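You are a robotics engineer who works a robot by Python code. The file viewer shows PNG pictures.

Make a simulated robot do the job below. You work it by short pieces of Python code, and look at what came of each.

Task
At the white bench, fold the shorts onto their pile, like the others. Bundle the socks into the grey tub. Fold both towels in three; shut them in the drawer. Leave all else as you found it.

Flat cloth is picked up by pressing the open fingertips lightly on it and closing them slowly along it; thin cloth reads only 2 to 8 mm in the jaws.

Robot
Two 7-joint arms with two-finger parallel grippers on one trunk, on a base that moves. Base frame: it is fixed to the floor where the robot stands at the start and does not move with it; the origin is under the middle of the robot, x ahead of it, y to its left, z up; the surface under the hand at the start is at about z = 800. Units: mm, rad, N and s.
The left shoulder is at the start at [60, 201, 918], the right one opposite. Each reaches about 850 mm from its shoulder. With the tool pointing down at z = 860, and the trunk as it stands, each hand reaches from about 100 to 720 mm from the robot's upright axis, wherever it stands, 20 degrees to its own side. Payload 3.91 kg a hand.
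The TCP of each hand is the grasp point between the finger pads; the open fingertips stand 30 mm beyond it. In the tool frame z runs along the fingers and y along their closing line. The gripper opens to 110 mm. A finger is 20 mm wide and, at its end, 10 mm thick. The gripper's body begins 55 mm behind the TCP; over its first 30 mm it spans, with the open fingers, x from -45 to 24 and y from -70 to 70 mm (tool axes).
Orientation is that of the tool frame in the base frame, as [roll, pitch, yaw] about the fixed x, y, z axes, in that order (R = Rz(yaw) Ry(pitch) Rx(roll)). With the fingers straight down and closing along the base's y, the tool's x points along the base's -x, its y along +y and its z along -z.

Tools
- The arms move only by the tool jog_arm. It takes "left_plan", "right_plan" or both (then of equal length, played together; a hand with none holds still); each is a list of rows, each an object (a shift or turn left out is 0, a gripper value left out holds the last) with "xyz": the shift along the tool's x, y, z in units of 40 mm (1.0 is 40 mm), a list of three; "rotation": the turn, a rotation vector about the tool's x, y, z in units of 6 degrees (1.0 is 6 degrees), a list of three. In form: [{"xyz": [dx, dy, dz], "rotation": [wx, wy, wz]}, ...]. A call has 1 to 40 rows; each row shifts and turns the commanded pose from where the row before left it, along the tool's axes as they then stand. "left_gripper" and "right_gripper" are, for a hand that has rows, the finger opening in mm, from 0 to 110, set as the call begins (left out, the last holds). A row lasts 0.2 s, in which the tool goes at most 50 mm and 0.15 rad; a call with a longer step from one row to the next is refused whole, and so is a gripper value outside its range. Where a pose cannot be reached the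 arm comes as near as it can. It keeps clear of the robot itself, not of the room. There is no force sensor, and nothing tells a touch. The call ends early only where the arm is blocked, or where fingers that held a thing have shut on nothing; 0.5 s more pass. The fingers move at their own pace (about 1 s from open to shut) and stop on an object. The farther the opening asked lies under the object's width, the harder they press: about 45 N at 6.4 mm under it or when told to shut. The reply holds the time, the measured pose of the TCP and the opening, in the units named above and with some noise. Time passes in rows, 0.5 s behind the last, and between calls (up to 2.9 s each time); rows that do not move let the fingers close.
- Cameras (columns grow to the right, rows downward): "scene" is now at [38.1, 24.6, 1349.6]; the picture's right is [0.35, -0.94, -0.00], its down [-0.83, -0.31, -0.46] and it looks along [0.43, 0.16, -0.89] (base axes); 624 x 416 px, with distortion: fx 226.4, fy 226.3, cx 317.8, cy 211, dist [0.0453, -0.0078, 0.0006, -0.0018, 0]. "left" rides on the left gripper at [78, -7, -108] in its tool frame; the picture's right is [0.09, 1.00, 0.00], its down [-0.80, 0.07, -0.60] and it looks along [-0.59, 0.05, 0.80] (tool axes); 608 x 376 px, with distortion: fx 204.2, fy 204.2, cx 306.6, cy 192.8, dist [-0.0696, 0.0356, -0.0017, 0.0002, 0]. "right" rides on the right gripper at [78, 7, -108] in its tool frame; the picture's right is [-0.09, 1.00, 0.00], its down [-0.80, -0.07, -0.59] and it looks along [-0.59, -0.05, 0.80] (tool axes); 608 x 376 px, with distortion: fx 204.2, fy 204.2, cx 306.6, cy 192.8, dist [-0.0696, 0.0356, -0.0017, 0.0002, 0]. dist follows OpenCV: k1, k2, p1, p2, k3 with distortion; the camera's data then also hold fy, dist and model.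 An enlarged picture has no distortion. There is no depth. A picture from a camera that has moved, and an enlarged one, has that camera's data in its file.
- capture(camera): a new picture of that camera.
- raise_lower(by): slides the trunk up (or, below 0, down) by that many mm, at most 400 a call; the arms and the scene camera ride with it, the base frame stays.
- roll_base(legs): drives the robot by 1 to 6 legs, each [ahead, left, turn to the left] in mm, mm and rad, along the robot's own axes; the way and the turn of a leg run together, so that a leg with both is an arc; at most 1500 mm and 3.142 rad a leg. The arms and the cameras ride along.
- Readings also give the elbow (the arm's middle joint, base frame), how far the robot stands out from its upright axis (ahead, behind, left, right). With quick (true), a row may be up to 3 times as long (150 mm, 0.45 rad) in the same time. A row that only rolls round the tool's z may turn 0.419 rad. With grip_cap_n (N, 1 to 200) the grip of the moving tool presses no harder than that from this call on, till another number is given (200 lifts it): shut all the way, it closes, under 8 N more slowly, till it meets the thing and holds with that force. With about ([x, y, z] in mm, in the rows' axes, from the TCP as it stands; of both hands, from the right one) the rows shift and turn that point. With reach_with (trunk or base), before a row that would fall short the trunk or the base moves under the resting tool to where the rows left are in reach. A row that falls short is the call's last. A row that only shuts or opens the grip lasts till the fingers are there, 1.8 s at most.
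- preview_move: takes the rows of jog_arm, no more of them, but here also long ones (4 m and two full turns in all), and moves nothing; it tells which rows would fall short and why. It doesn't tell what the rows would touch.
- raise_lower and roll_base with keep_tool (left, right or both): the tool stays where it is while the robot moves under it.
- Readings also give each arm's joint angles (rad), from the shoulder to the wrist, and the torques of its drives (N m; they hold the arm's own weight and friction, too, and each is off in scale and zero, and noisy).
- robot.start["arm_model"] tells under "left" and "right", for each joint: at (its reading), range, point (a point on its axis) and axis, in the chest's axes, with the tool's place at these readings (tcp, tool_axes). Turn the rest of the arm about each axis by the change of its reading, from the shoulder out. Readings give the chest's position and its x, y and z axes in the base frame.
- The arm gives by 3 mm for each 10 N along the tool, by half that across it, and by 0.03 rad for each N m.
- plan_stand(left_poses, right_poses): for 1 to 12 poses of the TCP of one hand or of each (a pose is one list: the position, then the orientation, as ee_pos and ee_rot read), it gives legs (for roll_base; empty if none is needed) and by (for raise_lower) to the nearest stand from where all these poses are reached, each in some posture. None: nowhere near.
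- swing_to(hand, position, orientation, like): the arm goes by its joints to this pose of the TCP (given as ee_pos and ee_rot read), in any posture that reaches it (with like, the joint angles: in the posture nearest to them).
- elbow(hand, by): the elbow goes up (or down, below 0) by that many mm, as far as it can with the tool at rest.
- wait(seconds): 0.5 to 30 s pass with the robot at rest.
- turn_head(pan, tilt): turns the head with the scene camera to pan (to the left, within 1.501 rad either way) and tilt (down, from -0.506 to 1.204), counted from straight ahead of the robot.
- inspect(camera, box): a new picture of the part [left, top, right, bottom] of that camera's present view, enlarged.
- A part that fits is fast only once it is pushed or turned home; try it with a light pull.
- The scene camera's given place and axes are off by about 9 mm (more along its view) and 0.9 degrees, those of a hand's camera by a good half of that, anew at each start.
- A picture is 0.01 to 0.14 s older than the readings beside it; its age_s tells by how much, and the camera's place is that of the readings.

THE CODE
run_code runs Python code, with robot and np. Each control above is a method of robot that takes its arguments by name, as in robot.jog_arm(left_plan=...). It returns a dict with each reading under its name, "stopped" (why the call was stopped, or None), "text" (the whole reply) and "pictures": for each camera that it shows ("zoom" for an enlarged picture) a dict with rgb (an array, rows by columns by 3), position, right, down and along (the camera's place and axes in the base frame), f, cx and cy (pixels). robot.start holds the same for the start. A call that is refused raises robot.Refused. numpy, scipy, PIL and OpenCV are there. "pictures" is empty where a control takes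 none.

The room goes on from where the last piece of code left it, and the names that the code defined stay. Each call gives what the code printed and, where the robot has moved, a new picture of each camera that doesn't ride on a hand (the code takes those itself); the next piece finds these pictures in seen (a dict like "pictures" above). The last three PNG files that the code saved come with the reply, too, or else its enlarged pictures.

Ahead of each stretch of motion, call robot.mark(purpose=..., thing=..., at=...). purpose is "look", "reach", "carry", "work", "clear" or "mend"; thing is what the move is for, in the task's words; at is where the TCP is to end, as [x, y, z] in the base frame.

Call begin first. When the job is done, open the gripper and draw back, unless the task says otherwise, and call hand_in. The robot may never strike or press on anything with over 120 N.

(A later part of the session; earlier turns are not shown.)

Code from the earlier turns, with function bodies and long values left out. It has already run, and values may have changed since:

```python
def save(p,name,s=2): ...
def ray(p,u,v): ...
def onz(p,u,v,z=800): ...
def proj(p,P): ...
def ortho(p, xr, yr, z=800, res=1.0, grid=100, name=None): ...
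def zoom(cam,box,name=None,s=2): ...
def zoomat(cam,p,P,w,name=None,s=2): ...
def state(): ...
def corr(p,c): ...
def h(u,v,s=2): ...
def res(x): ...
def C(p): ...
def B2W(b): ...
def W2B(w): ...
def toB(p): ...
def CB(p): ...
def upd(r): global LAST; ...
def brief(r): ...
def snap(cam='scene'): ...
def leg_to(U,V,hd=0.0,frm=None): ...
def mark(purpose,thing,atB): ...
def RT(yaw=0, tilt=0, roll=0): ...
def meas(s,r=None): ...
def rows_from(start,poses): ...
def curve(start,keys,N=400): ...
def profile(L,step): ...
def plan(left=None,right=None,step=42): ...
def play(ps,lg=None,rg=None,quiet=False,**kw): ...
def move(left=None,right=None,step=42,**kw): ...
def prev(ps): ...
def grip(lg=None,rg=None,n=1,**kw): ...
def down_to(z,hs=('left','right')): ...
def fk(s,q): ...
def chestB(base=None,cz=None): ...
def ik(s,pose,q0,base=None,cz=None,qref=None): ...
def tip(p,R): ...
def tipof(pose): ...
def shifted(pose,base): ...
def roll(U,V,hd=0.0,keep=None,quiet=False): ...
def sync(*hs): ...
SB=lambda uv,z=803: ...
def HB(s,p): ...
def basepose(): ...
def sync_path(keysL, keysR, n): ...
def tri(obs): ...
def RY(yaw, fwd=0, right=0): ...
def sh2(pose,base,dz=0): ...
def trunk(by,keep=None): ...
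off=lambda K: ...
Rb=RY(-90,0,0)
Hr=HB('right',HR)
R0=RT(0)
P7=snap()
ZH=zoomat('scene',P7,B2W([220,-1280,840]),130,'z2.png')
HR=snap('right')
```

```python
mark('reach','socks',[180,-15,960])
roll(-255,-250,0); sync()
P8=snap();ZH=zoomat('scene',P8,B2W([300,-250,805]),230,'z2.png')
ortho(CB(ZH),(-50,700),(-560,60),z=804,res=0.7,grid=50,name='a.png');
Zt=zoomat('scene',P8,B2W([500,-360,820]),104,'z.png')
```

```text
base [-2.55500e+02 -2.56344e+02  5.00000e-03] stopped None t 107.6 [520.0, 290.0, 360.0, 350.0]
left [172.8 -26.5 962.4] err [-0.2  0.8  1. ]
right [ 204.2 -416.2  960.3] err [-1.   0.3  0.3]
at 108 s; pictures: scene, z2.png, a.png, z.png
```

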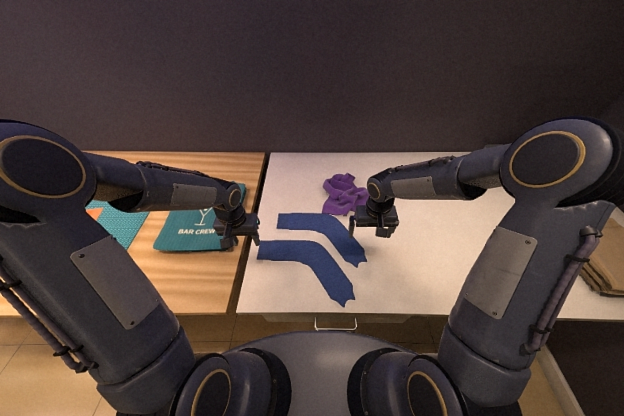

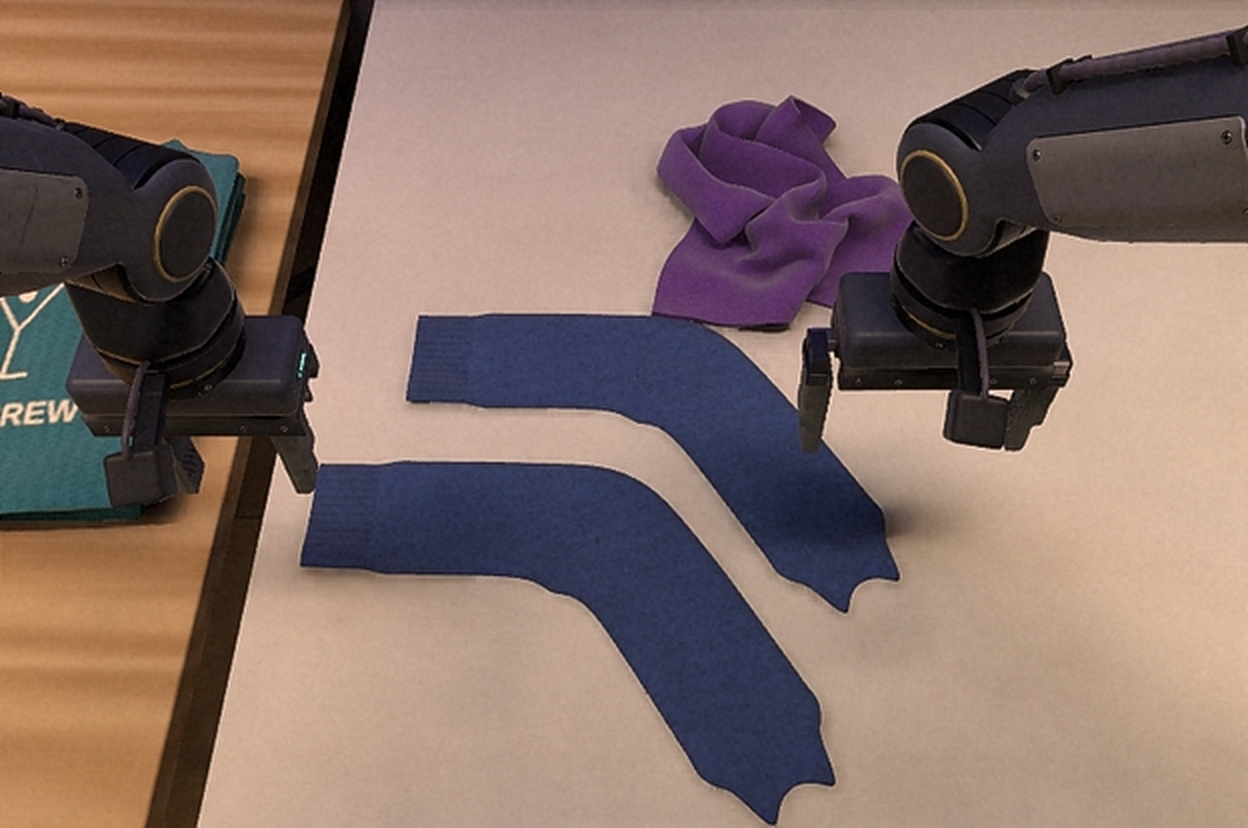

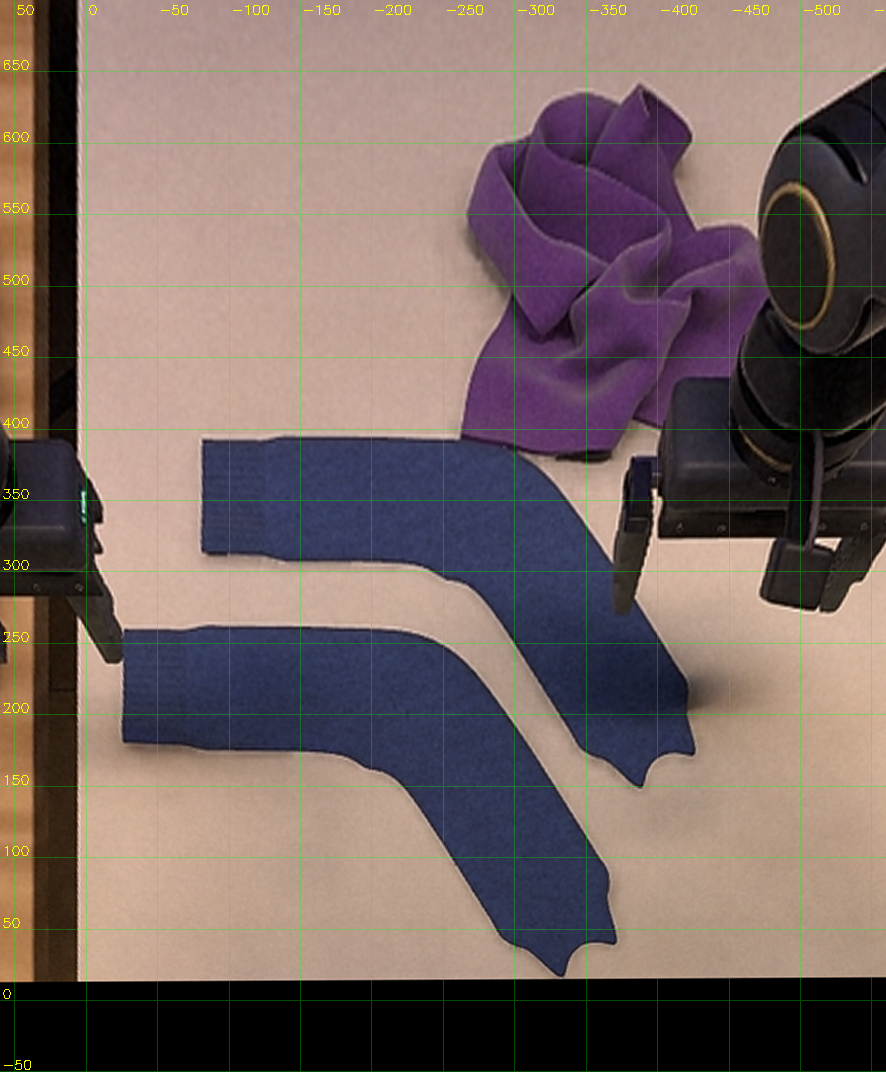

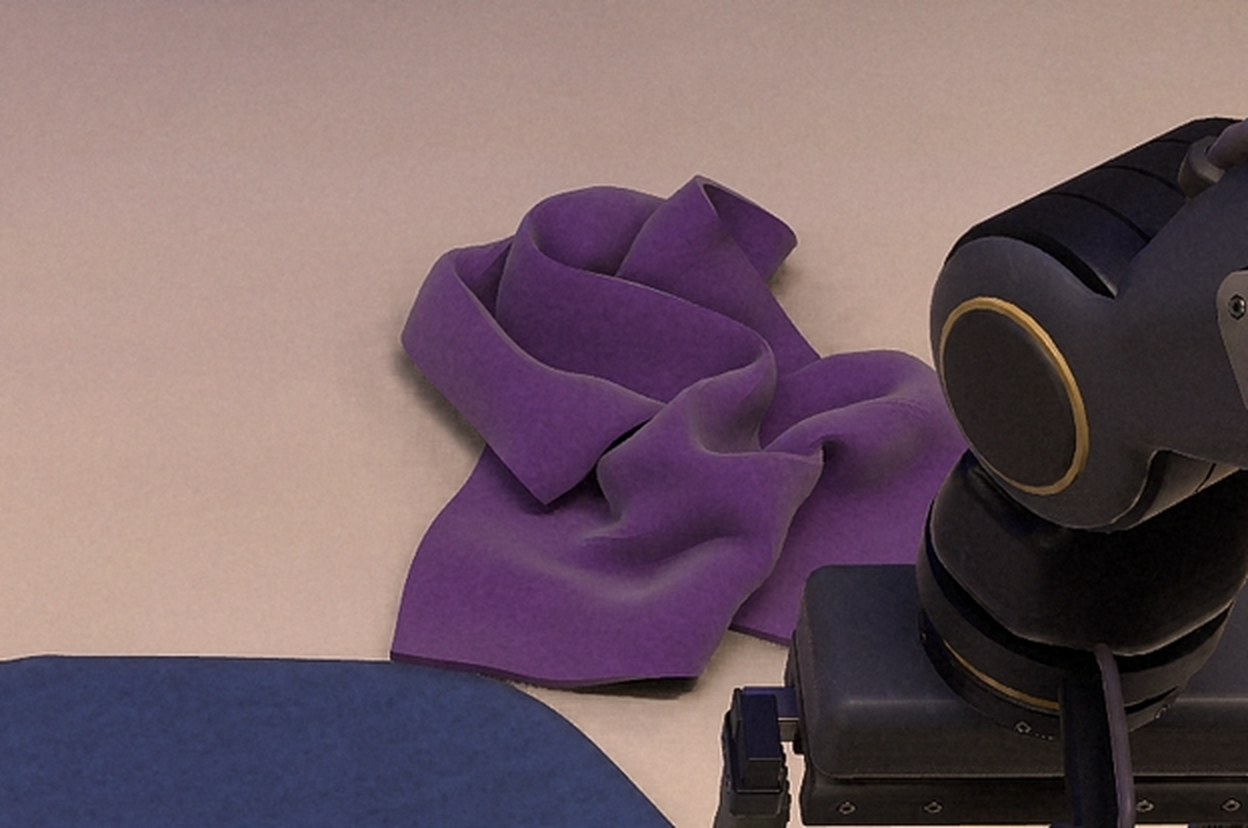

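```python
mark('reach','socks',[352,-112,831])
RLs=RT(-90); RRs=RT(34)
move(left=[tip((320,-100,880),RT(-75)),tip((352,-112,830),RLs)],right=[tip((207,-382,880),RT(28)),tip((207,-375,830),RRs)],lg=46,rg=46,grip_cap_n=45)
move(left=[tip((352,-112,800.5),RLs)],right=[tip((207,-375,800.5),RRs)],step=15)
mark('work','socks',[352,-112,831])
grip(lg=0,rg=0,n=2,grip_cap_n=7.9)
a=zoom('left',[180,100,430,255],'l.png');a=zoom('right',[180,90,430,245],'r.png')
```

```text
left [ 352.1 -111.3  861. ] err [0.1 0.7 1. ] rot [0.1 0.1 0. ] w 46.2 elb [ 118.   10. 1237.] tq [-6.96, -22.97, 4.7, -5.83]
right [ 207.3 -374.4  861.3] err [0.3 0.6 1.3] rot [-0.2  0.1  0.2] w 45.6 elb [  79. -507. 1320.] tq [-4.63, -12.12, 3.99, -3.91]
t 111.2 chest z 1128.8
left [ 352.  -111.6  832.4] err [0.  0.4 1.9] rot [0.1 0.1 0. ] w 46.2 elb [ 123.    6. 1219.] tq [-6.51, -23.25, 4.41, -4.87]
right [ 207.2 -375.   832.6] err [0.2 0.  2.1] rot [-0.2  0.1  0.2] w 45.6 elb [  93. -499. 1302.] tq [-4.6, -11.99, 3.43, -3.19]
t 112.2 chest z 1129.0
left [ 352. -112.  832.] err [-0.  -0.   1.5] rot [-0.   0.2  0.1] w 4.8 elb [ 123.    6. 1218.] tq [-6.39, -21.68, 4.15, -4.5]
right [ 206.9 -374.6  832.5] err [-0.1  0.4  2. ] rot [-0.1  0.1  0.2] w 3.7 elb [  93. -499. 1302.] tq [-3.68, -11.36, 2.35, -2.7]
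t 116.7 chest z 1128.9
at 117 s; pictures: scene, l.png, r.png
```

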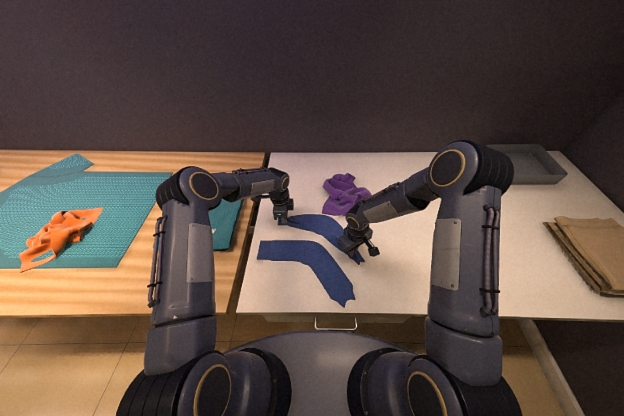

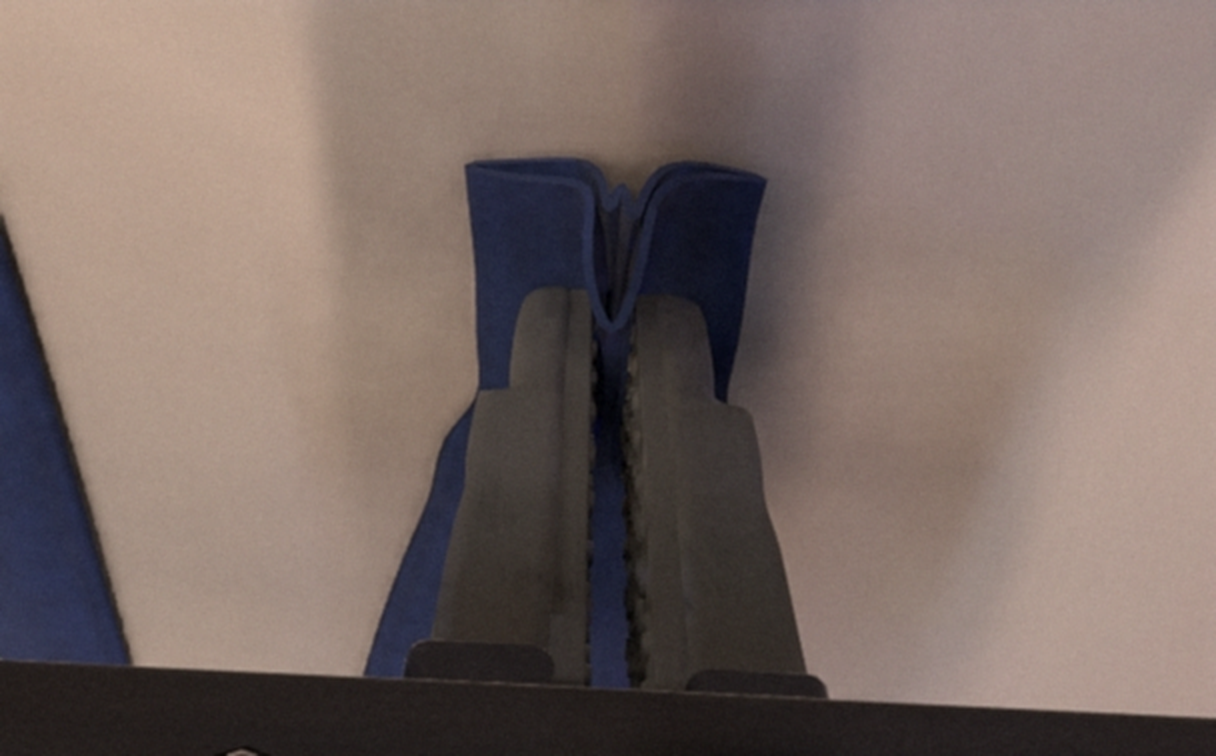

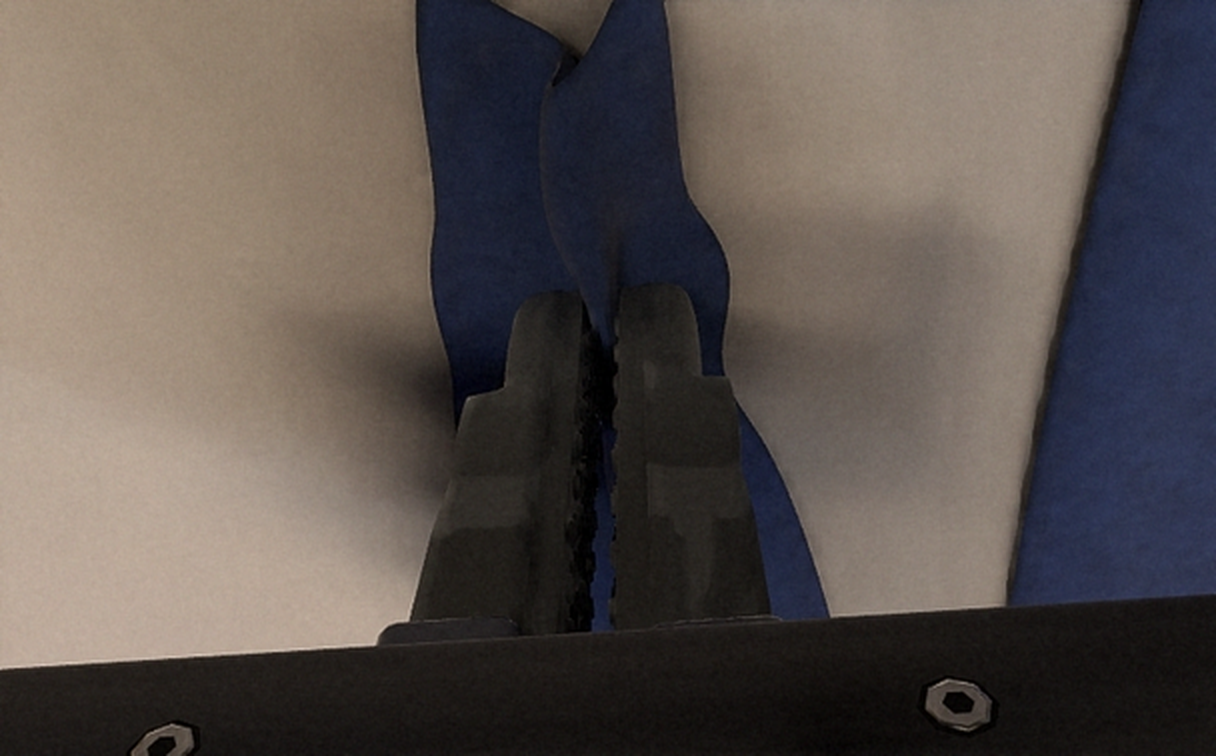

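```python
mark('carry','socks',[219,-57,840])
D=[(-3,1,840),(-15,0,900),(-35,3,912),(-80,26,885),(-118,47,842),(-133,55,811)]
move(left=[tip((352+a,-112+b,z),RLs) for a,b,z in D],right=[tip((207+a,-375+b,z),RRs) for a,b,z in D],step=24)
P8=snap();ZH=zoomat('scene',P8,B2W([200,-220,805]),170,'z2.png')
```

```text
left [219.1 -56.3 842. ] err [0.1 0.7 1. ] rot [-0.   0.2  0.1] w 4.8 elb [  72.   59. 1299.] tq [-5.76, -19.11, 4.5, -3.36]
right [  74.5 -319.9  842.1] err [0.5 0.1 1.1] rot [-0.2  0.2  0.2] w 3.7 elb [  57. -403. 1348.] tq [-3.55, -9.89, 2.4, -1.19]
t 120.5 chest z 1128.6
at 121 s; pictures: scene, z2.png
```

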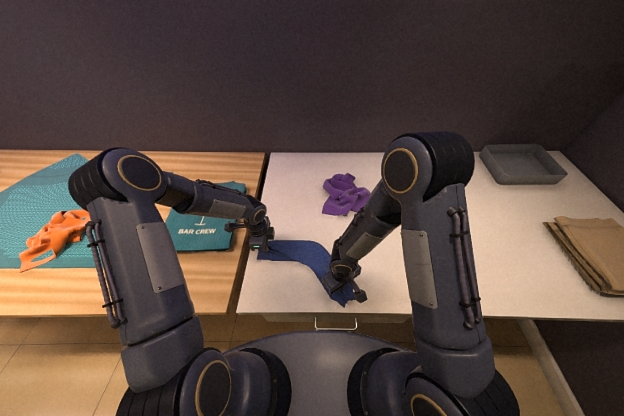

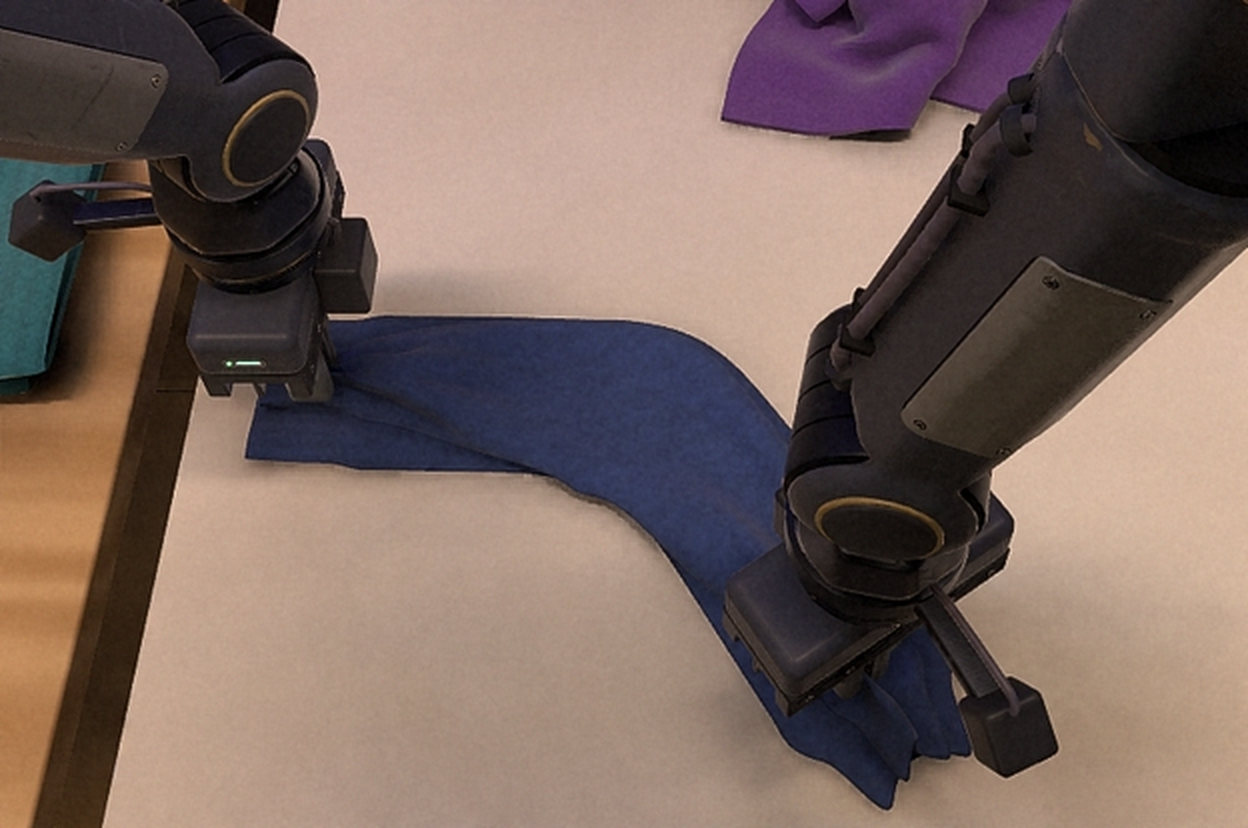

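```python
move(left=[tip((219,-57,806.5),RLs)],right=[tip((74,-320,806.5),RRs)],step=10,quiet=True)
mark('clear','socks',[200,-20,930])
grip(lg=44,rg=44,n=1,quiet=True)
mark('reach','socks',[204,-232,832])
Rh=RT(-28)
move(left=[tip((219,-57,850),RLs),tip((200,-10,900),RT(-60)),tip((170,10,925),RT(-20))],right=[tip((78,-318,850),RRs),tip((170,-260,875),RT(-10)),tip((204,-232,850),Rh)],rg=70,lg=56)
P8=snap();ZH=zoomat('scene',P8,B2W([170,-220,805]),170,'z2.png')
HR=snap('right');save(HR,'r.png')
```

```text
left [169.2  10.8 956.2] err [-0.8  0.8  1.2] rot [-0.2 -0.2 -0.3] w 55.8 elb [ -31.   69. 1397.] tq [-5.13, -15.63, 3.02, -4.48]
right [ 204.3 -231.8  880.4] err [0.3 0.2 0.4] rot [-0.2  0.3  0.2] w 69.7 elb [  68. -378. 1327.] tq [-4.63, -14.14, 3.02, -4.65]
t 126.0 chest z 1129.0
at 126 s; pictures: scene, z2.png, r.png
```

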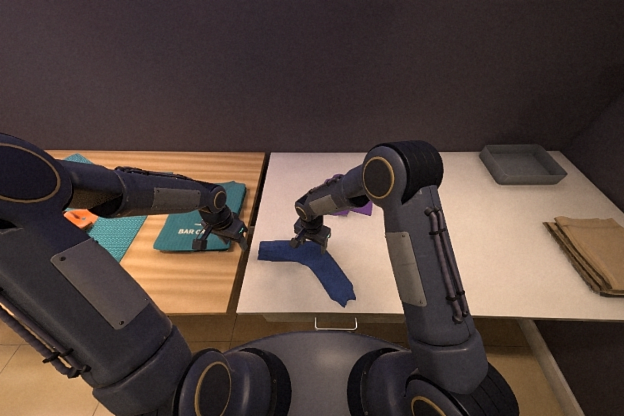

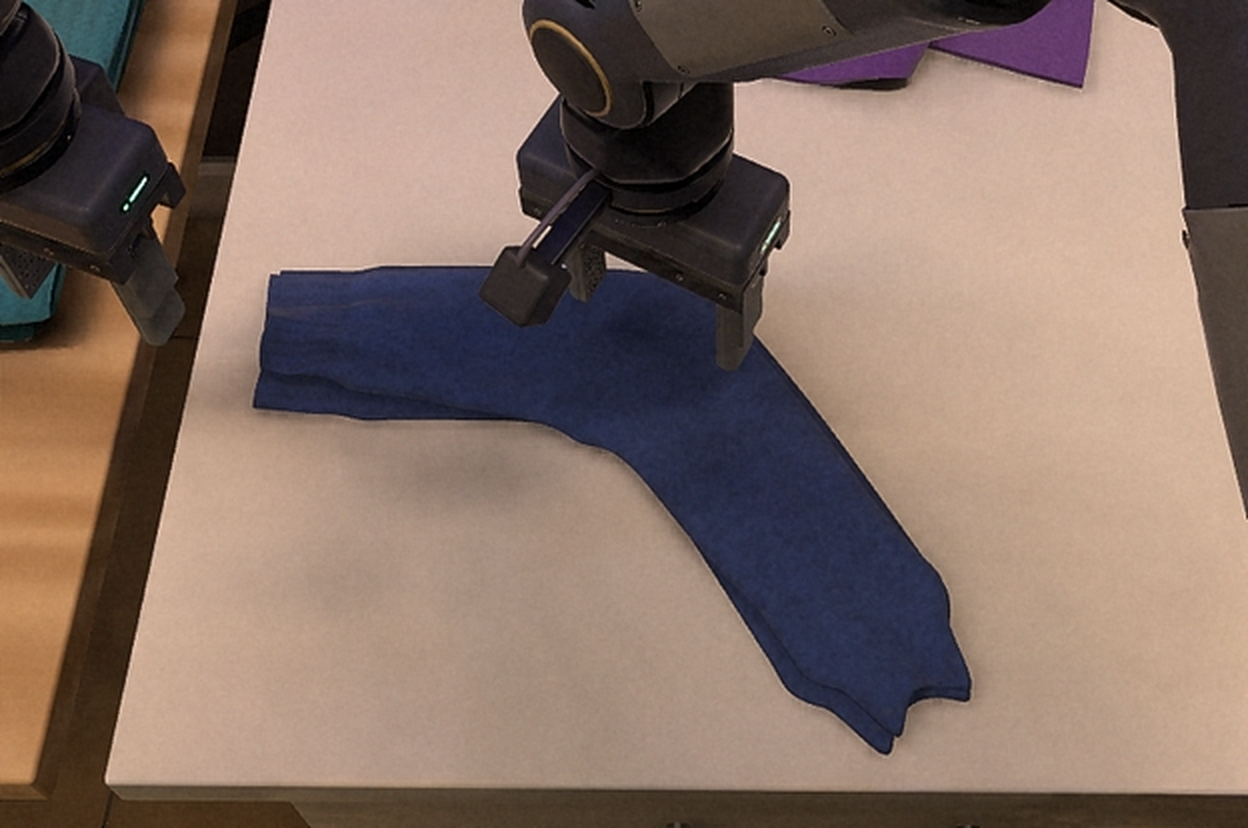

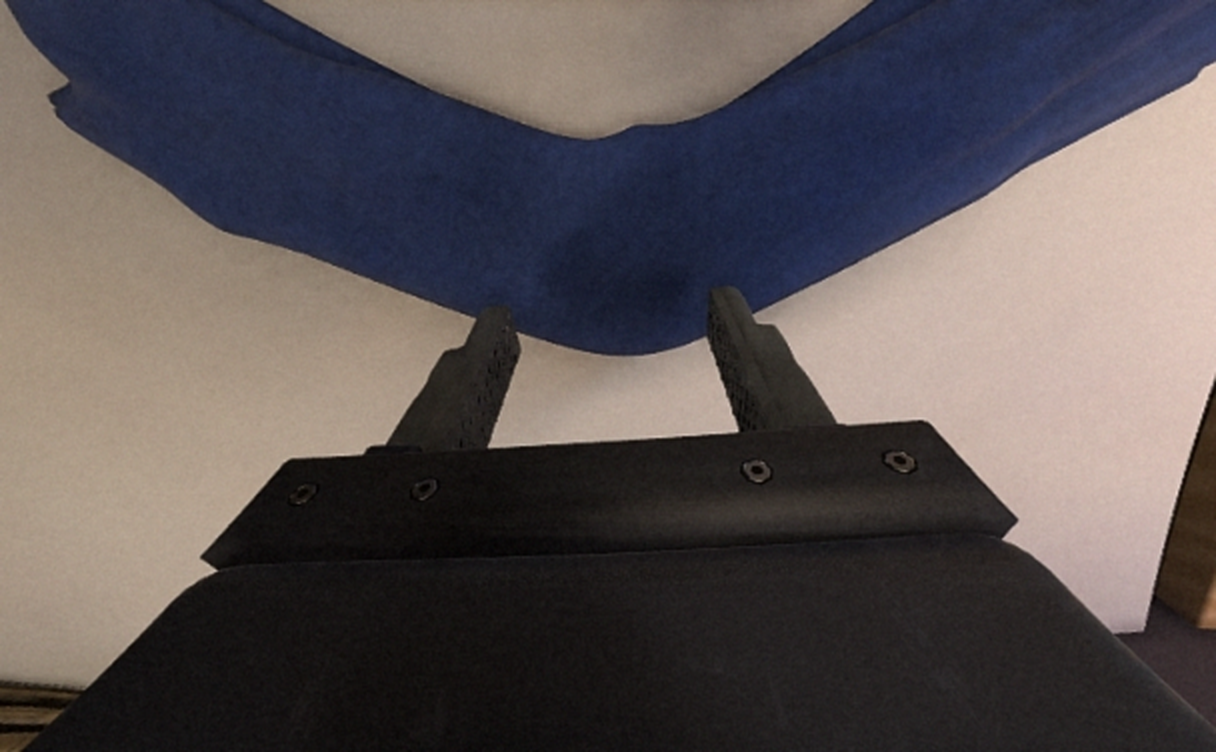

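```python
move(right=[tip((198,-229,815),Rh),tip((198,-229,801),Rh)],step=22)
mark('work','socks',[198,-229,831])
grip(rg=0,n=3,grip_cap_n=7.9)
grip(rg=0,n=1,grip_cap_n=25)
P8=snap();ZH=zoomat('scene',P8,B2W([170,-220,805]),170,'z2.png')
HR=snap('right');save(HR,'r.png')
```

```text
right [ 197.9 -229.2  834.1] err [-0.1 -0.2  3.1] rot [-0.2  0.1  0.2] w 69.4 elb [  80. -360. 1299.] tq [-3.18, -11.11, 2.45, -3.36]
t 127.5 chest z 1129.2
right [ 198.2 -228.3  834.3] err [0.2 0.7 3.3] rot [ 0.  -0.3  0. ] w 9.5 elb [  82. -362. 1299.] tq [-4.07, -10.89, 2.21, -2.74]
t 133.0 chest z 1129.4
right [ 198.6 -228.1  834.3] err [0.6 0.9 3.3] rot [0.1 0.1 0.1] w 7.8 elb [  83. -364. 1298.] tq [-3.96, -11.0, 2.49, -3.18]
t 134.1 chest z 1129.4
at 134 s; pictures: scene, z2.png, r.png
```

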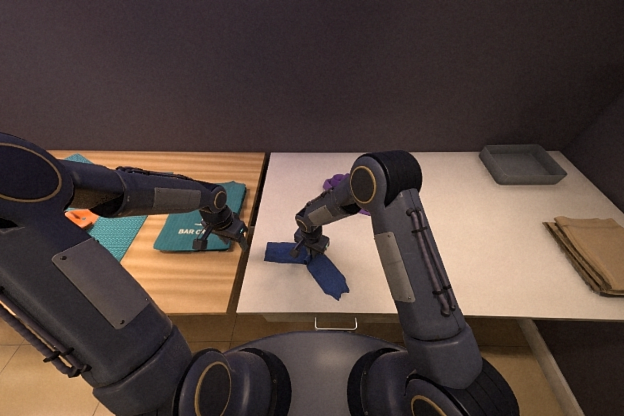

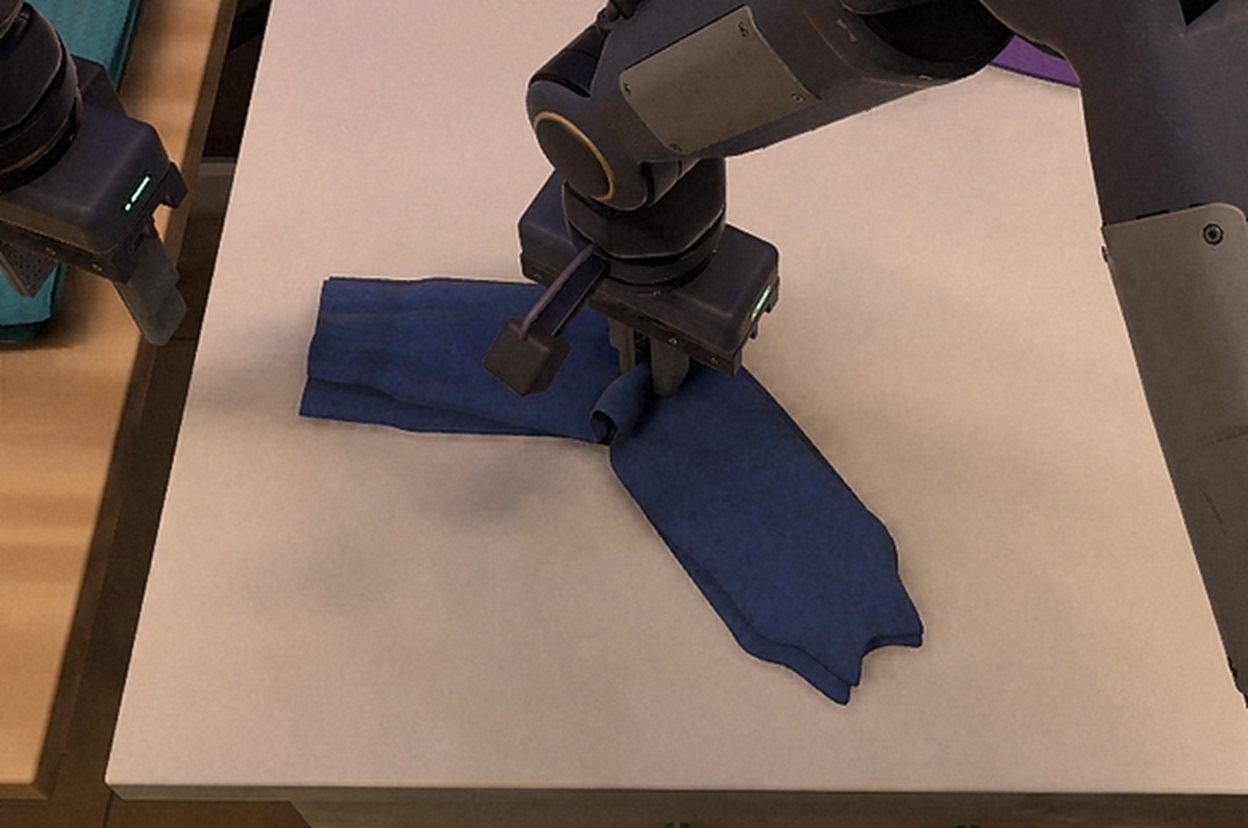

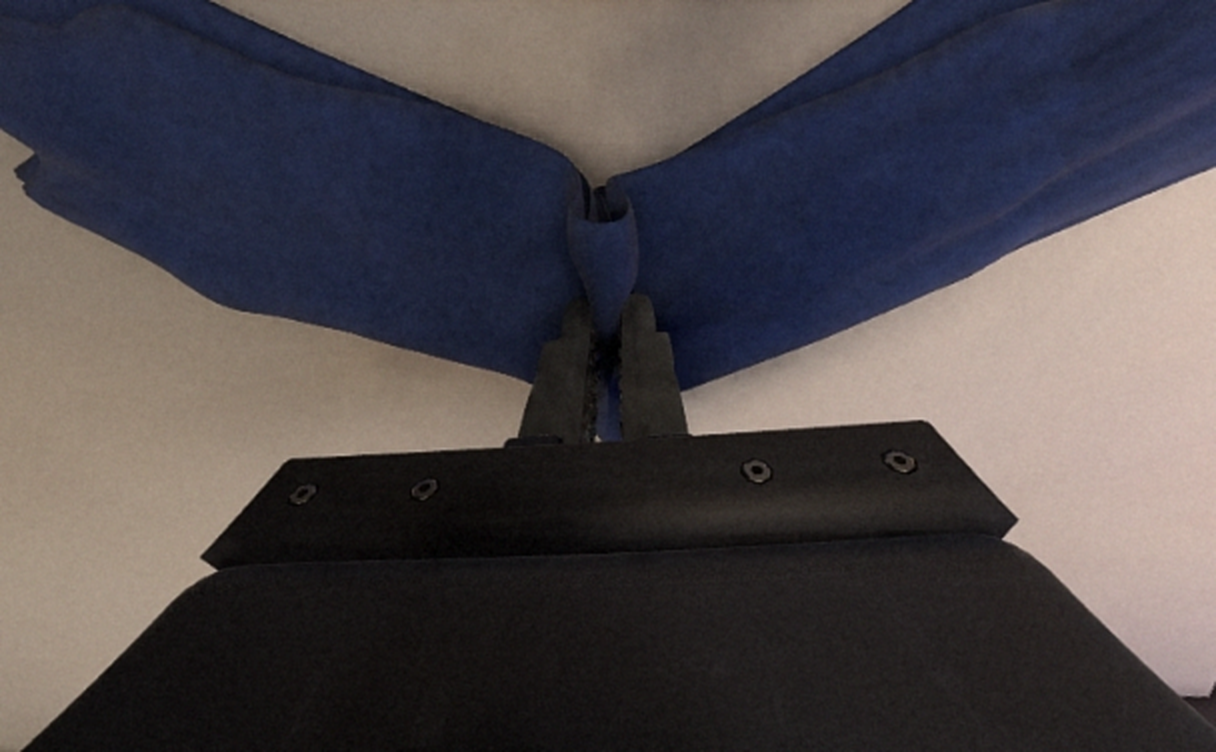

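```python
mark('work','socks',[220,-545,842])
move(right=[tip((199,-229,850),Rh),tip((208,-232,940),RT(-20,16)),tip((220,-240,1008),RT(-5,26))],step=34)
P8=snap();ZH=zoomat('scene',P8,B2W([200,-240,900]),150,'z1.png')
HL=snap('left');save(HL,'l.png')
move(right=[tip((222,-300,985),RT(-3,25,-3)),tip((222,-400,910),RT(-10,17,-12)),tip((222,-490,842),RT(-21,6,-24)),tip((222,-530,816),RT(-27,0,-30))],step=28)
P8=snap();ZH=zoomat('scene',P8,B2W([200,-420,805]),150,'z2.png')
```

```text
right [ 206.7 -238.9 1035.3] err [-0.2 -0.   0.3] rot [ 0.2 -0.1  0.1] w 7.5 elb [ -50. -396. 1428.] tq [-3.28, -9.08, 2.04, -6.67]
t 136.7 chest z 1129.0
right [ 215.9 -543.6  843. ] err [ 0.7 -0.3  1. ] rot [ 0.  -0.2 -0.1] w 7.5 elb [ -28. -727. 1247.] tq [-3.71, -12.87, 5.31, -2.53]
t 142.2 chest z 1129.0
at 142 s; pictures: scene, z1.png, l.png, z2.png
```

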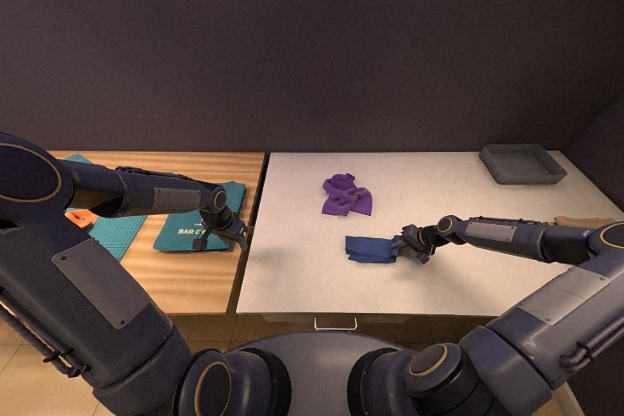

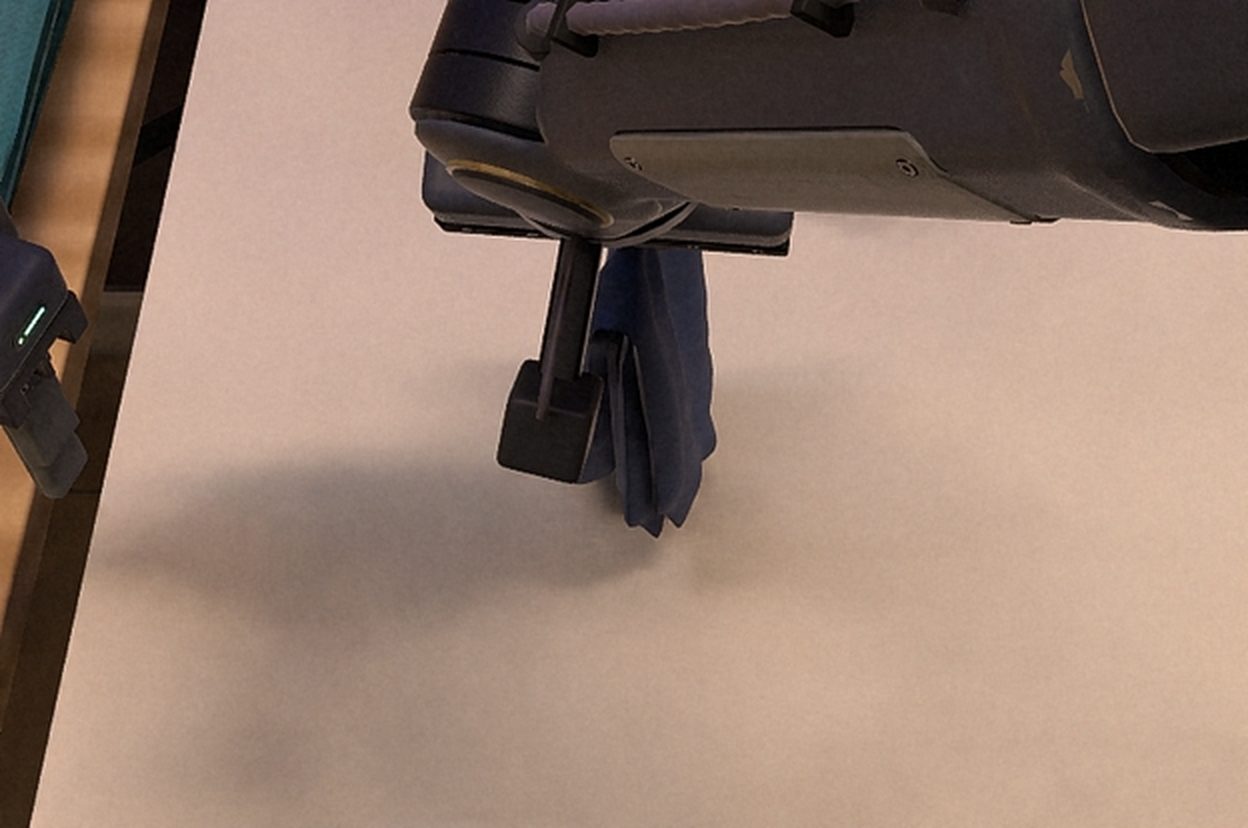

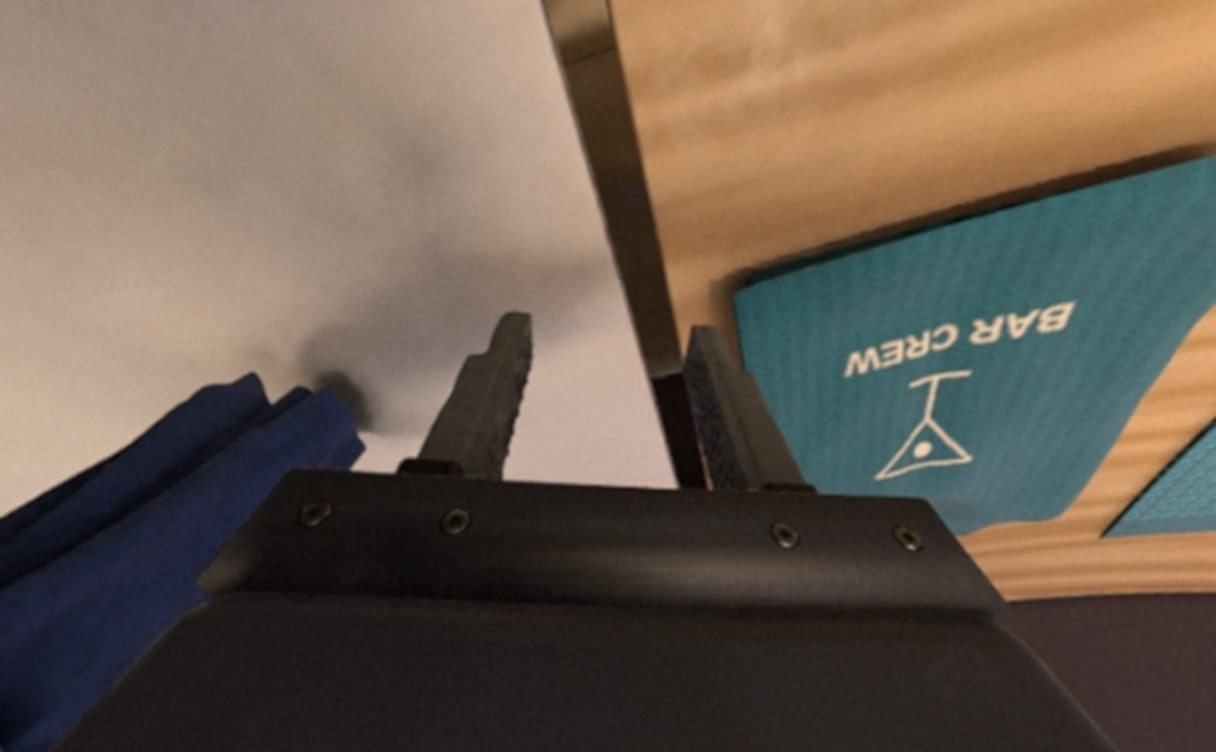

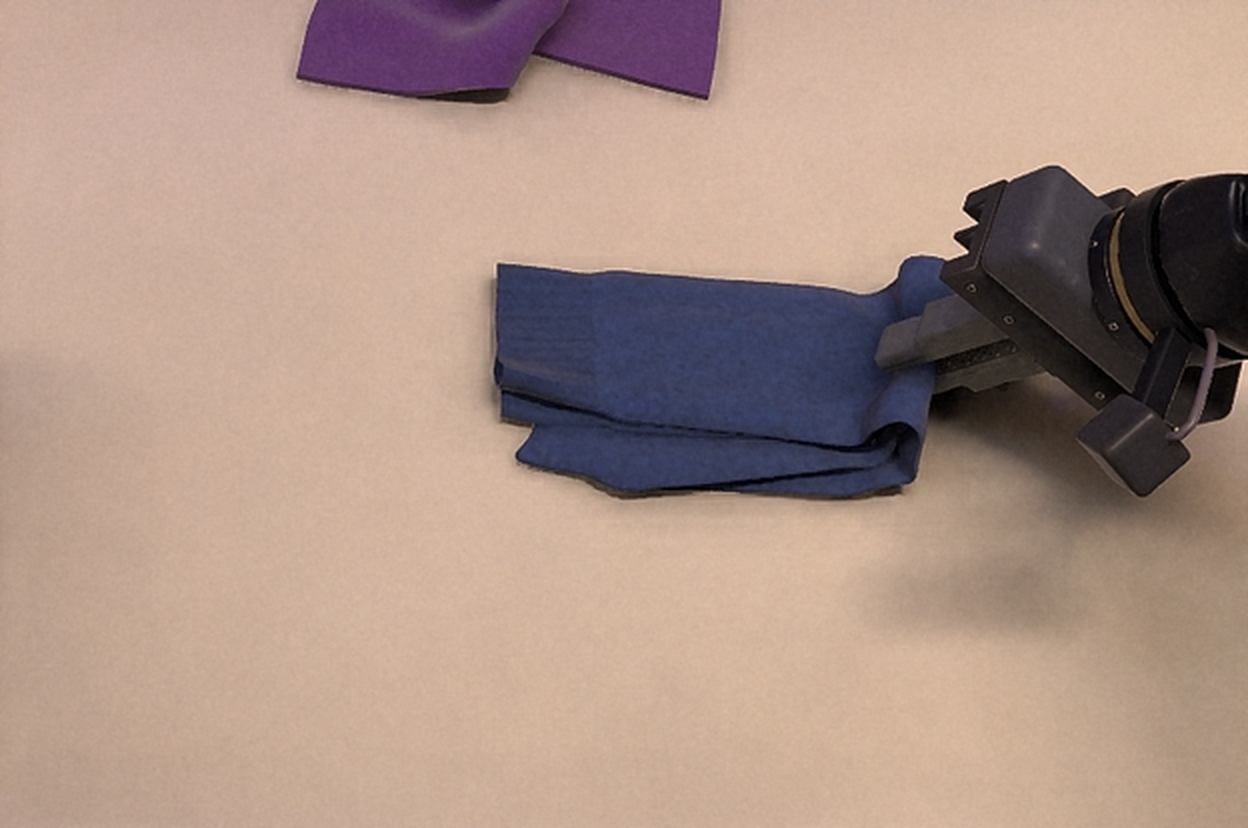

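```python
mark('work','socks',[224,-372,850])
move(right=[tip((222,-520,855),RT(-18,10,-22)),tip((223,-480,884),RT(-5,18,-5)),tip((224,-425,874),RT(7,14,12)),tip((224,-392,845),RT(14,6,24)),tip((224,-380,827),RT(16,0,30))],step=26)
P8=snap();ZH=zoomat('scene',P8,B2W([200,-420,805]),130,'z2.png')
HR=snap('right');save(HR,'r.png')
```

```text
right [ 220.3 -364.6  853.9] err [0.5 1.  0.9] rot [-0.1 -0.2 -0.1] w 7.1 elb [  75. -359. 1307.] tq [-5.07, -13.61, 1.62, -4.05]
t 147.0 chest z 1129.2
at 147 s; pictures: scene, z2.png, r.png
```

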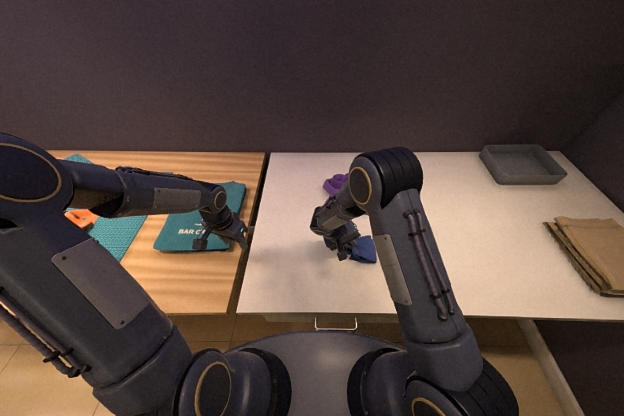

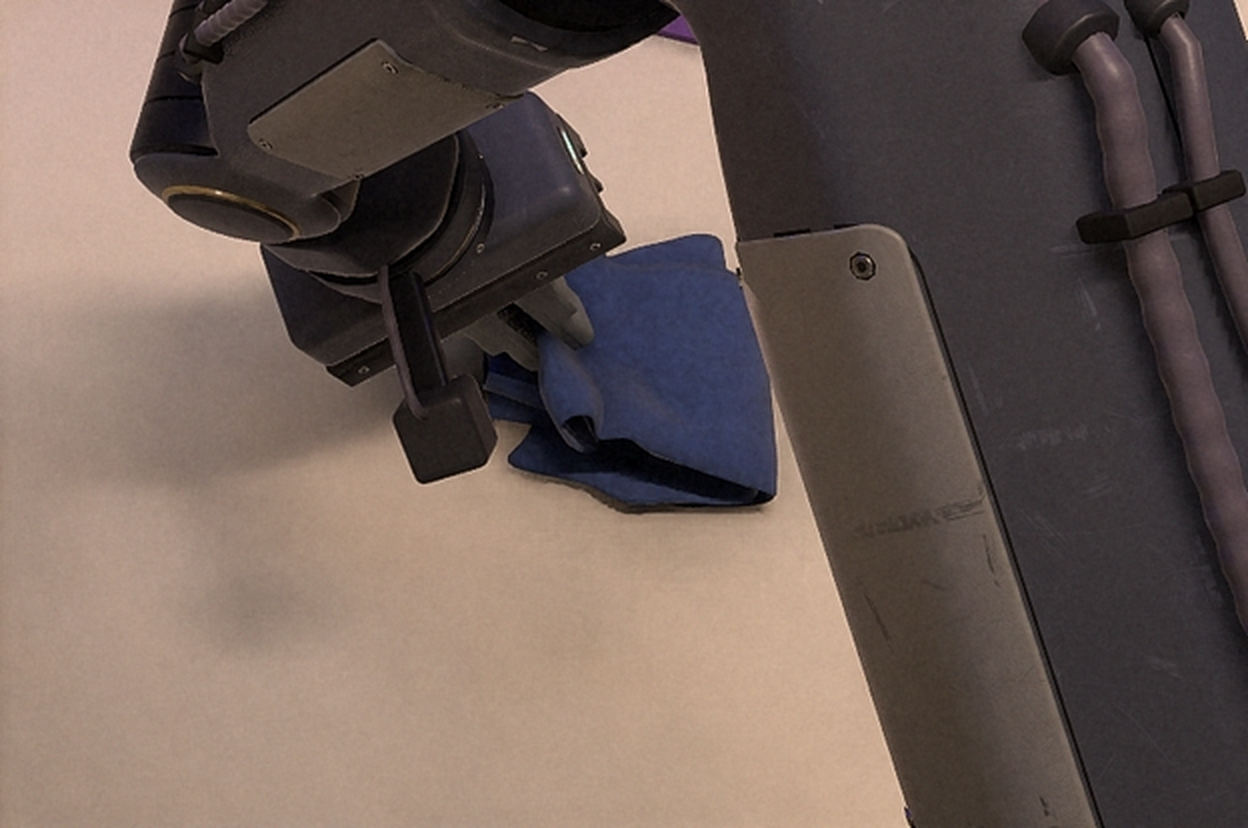

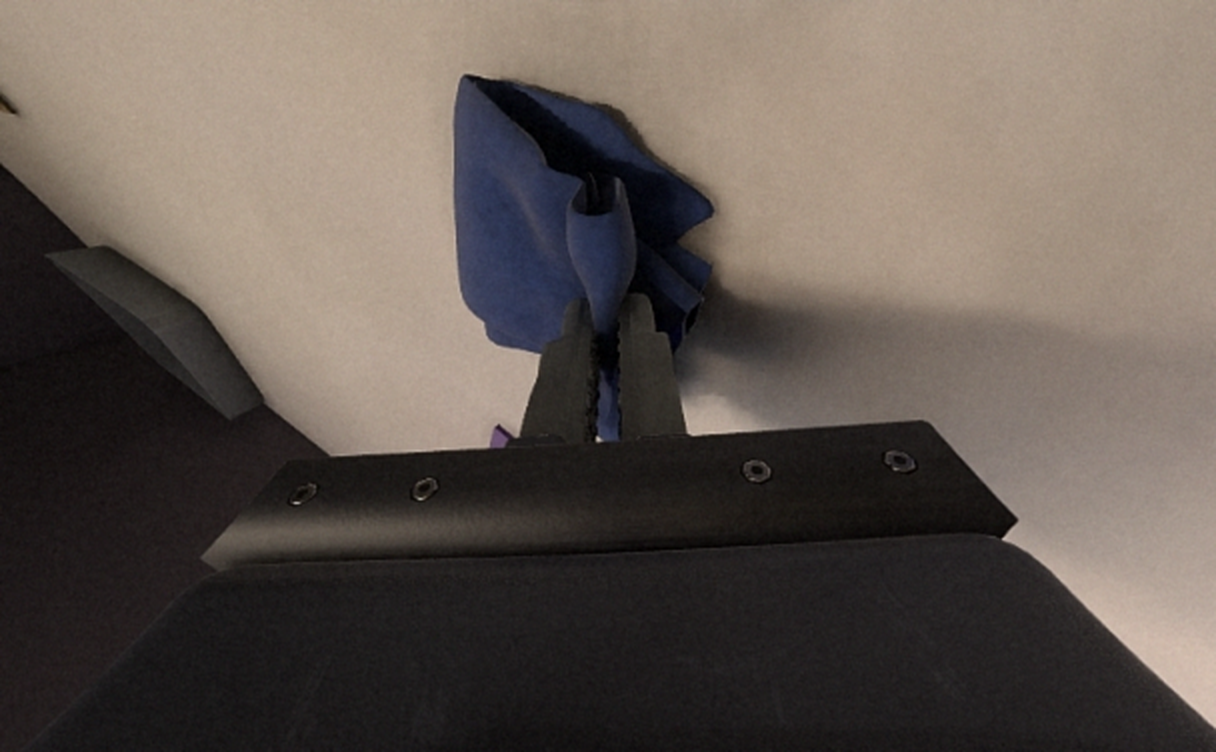

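```python
move(right=[tip((223,-372,822),RT(16,0,30))],step=10,quiet=True)
mark('clear','socks',[225,-400,915])
grip(rg=30,n=1,quiet=True)
Rg=RT(0,35)
move(right=[tip((220,-352,838),RT(16,0,28)),tip((218,-350,870),RT(10,12,18)),tip((205,-400,885),Rg)],rg=60,step=36)
P8=snap();ZH=zoomat('scene',P8,B2W([200,-420,805]),130,'z2.png')
HR=snap('right');save(HR,'r.png')
ZTa=zoomat('scene',P8,B2W([660,-1185,840]),120,'z1.png')
```

```text
right [ 187.7 -401.   909.8] err [-0.1 -1.   0.2] rot [-0.2 -0.2  0.1] w 60.2 elb [ -43. -201. 1291.] tq [-2.49, -9.87, -3.31, -2.08]
t 152.1 chest z 1129.4
at 152 s; pictures: scene, z2.png, r.png, z1.png
```

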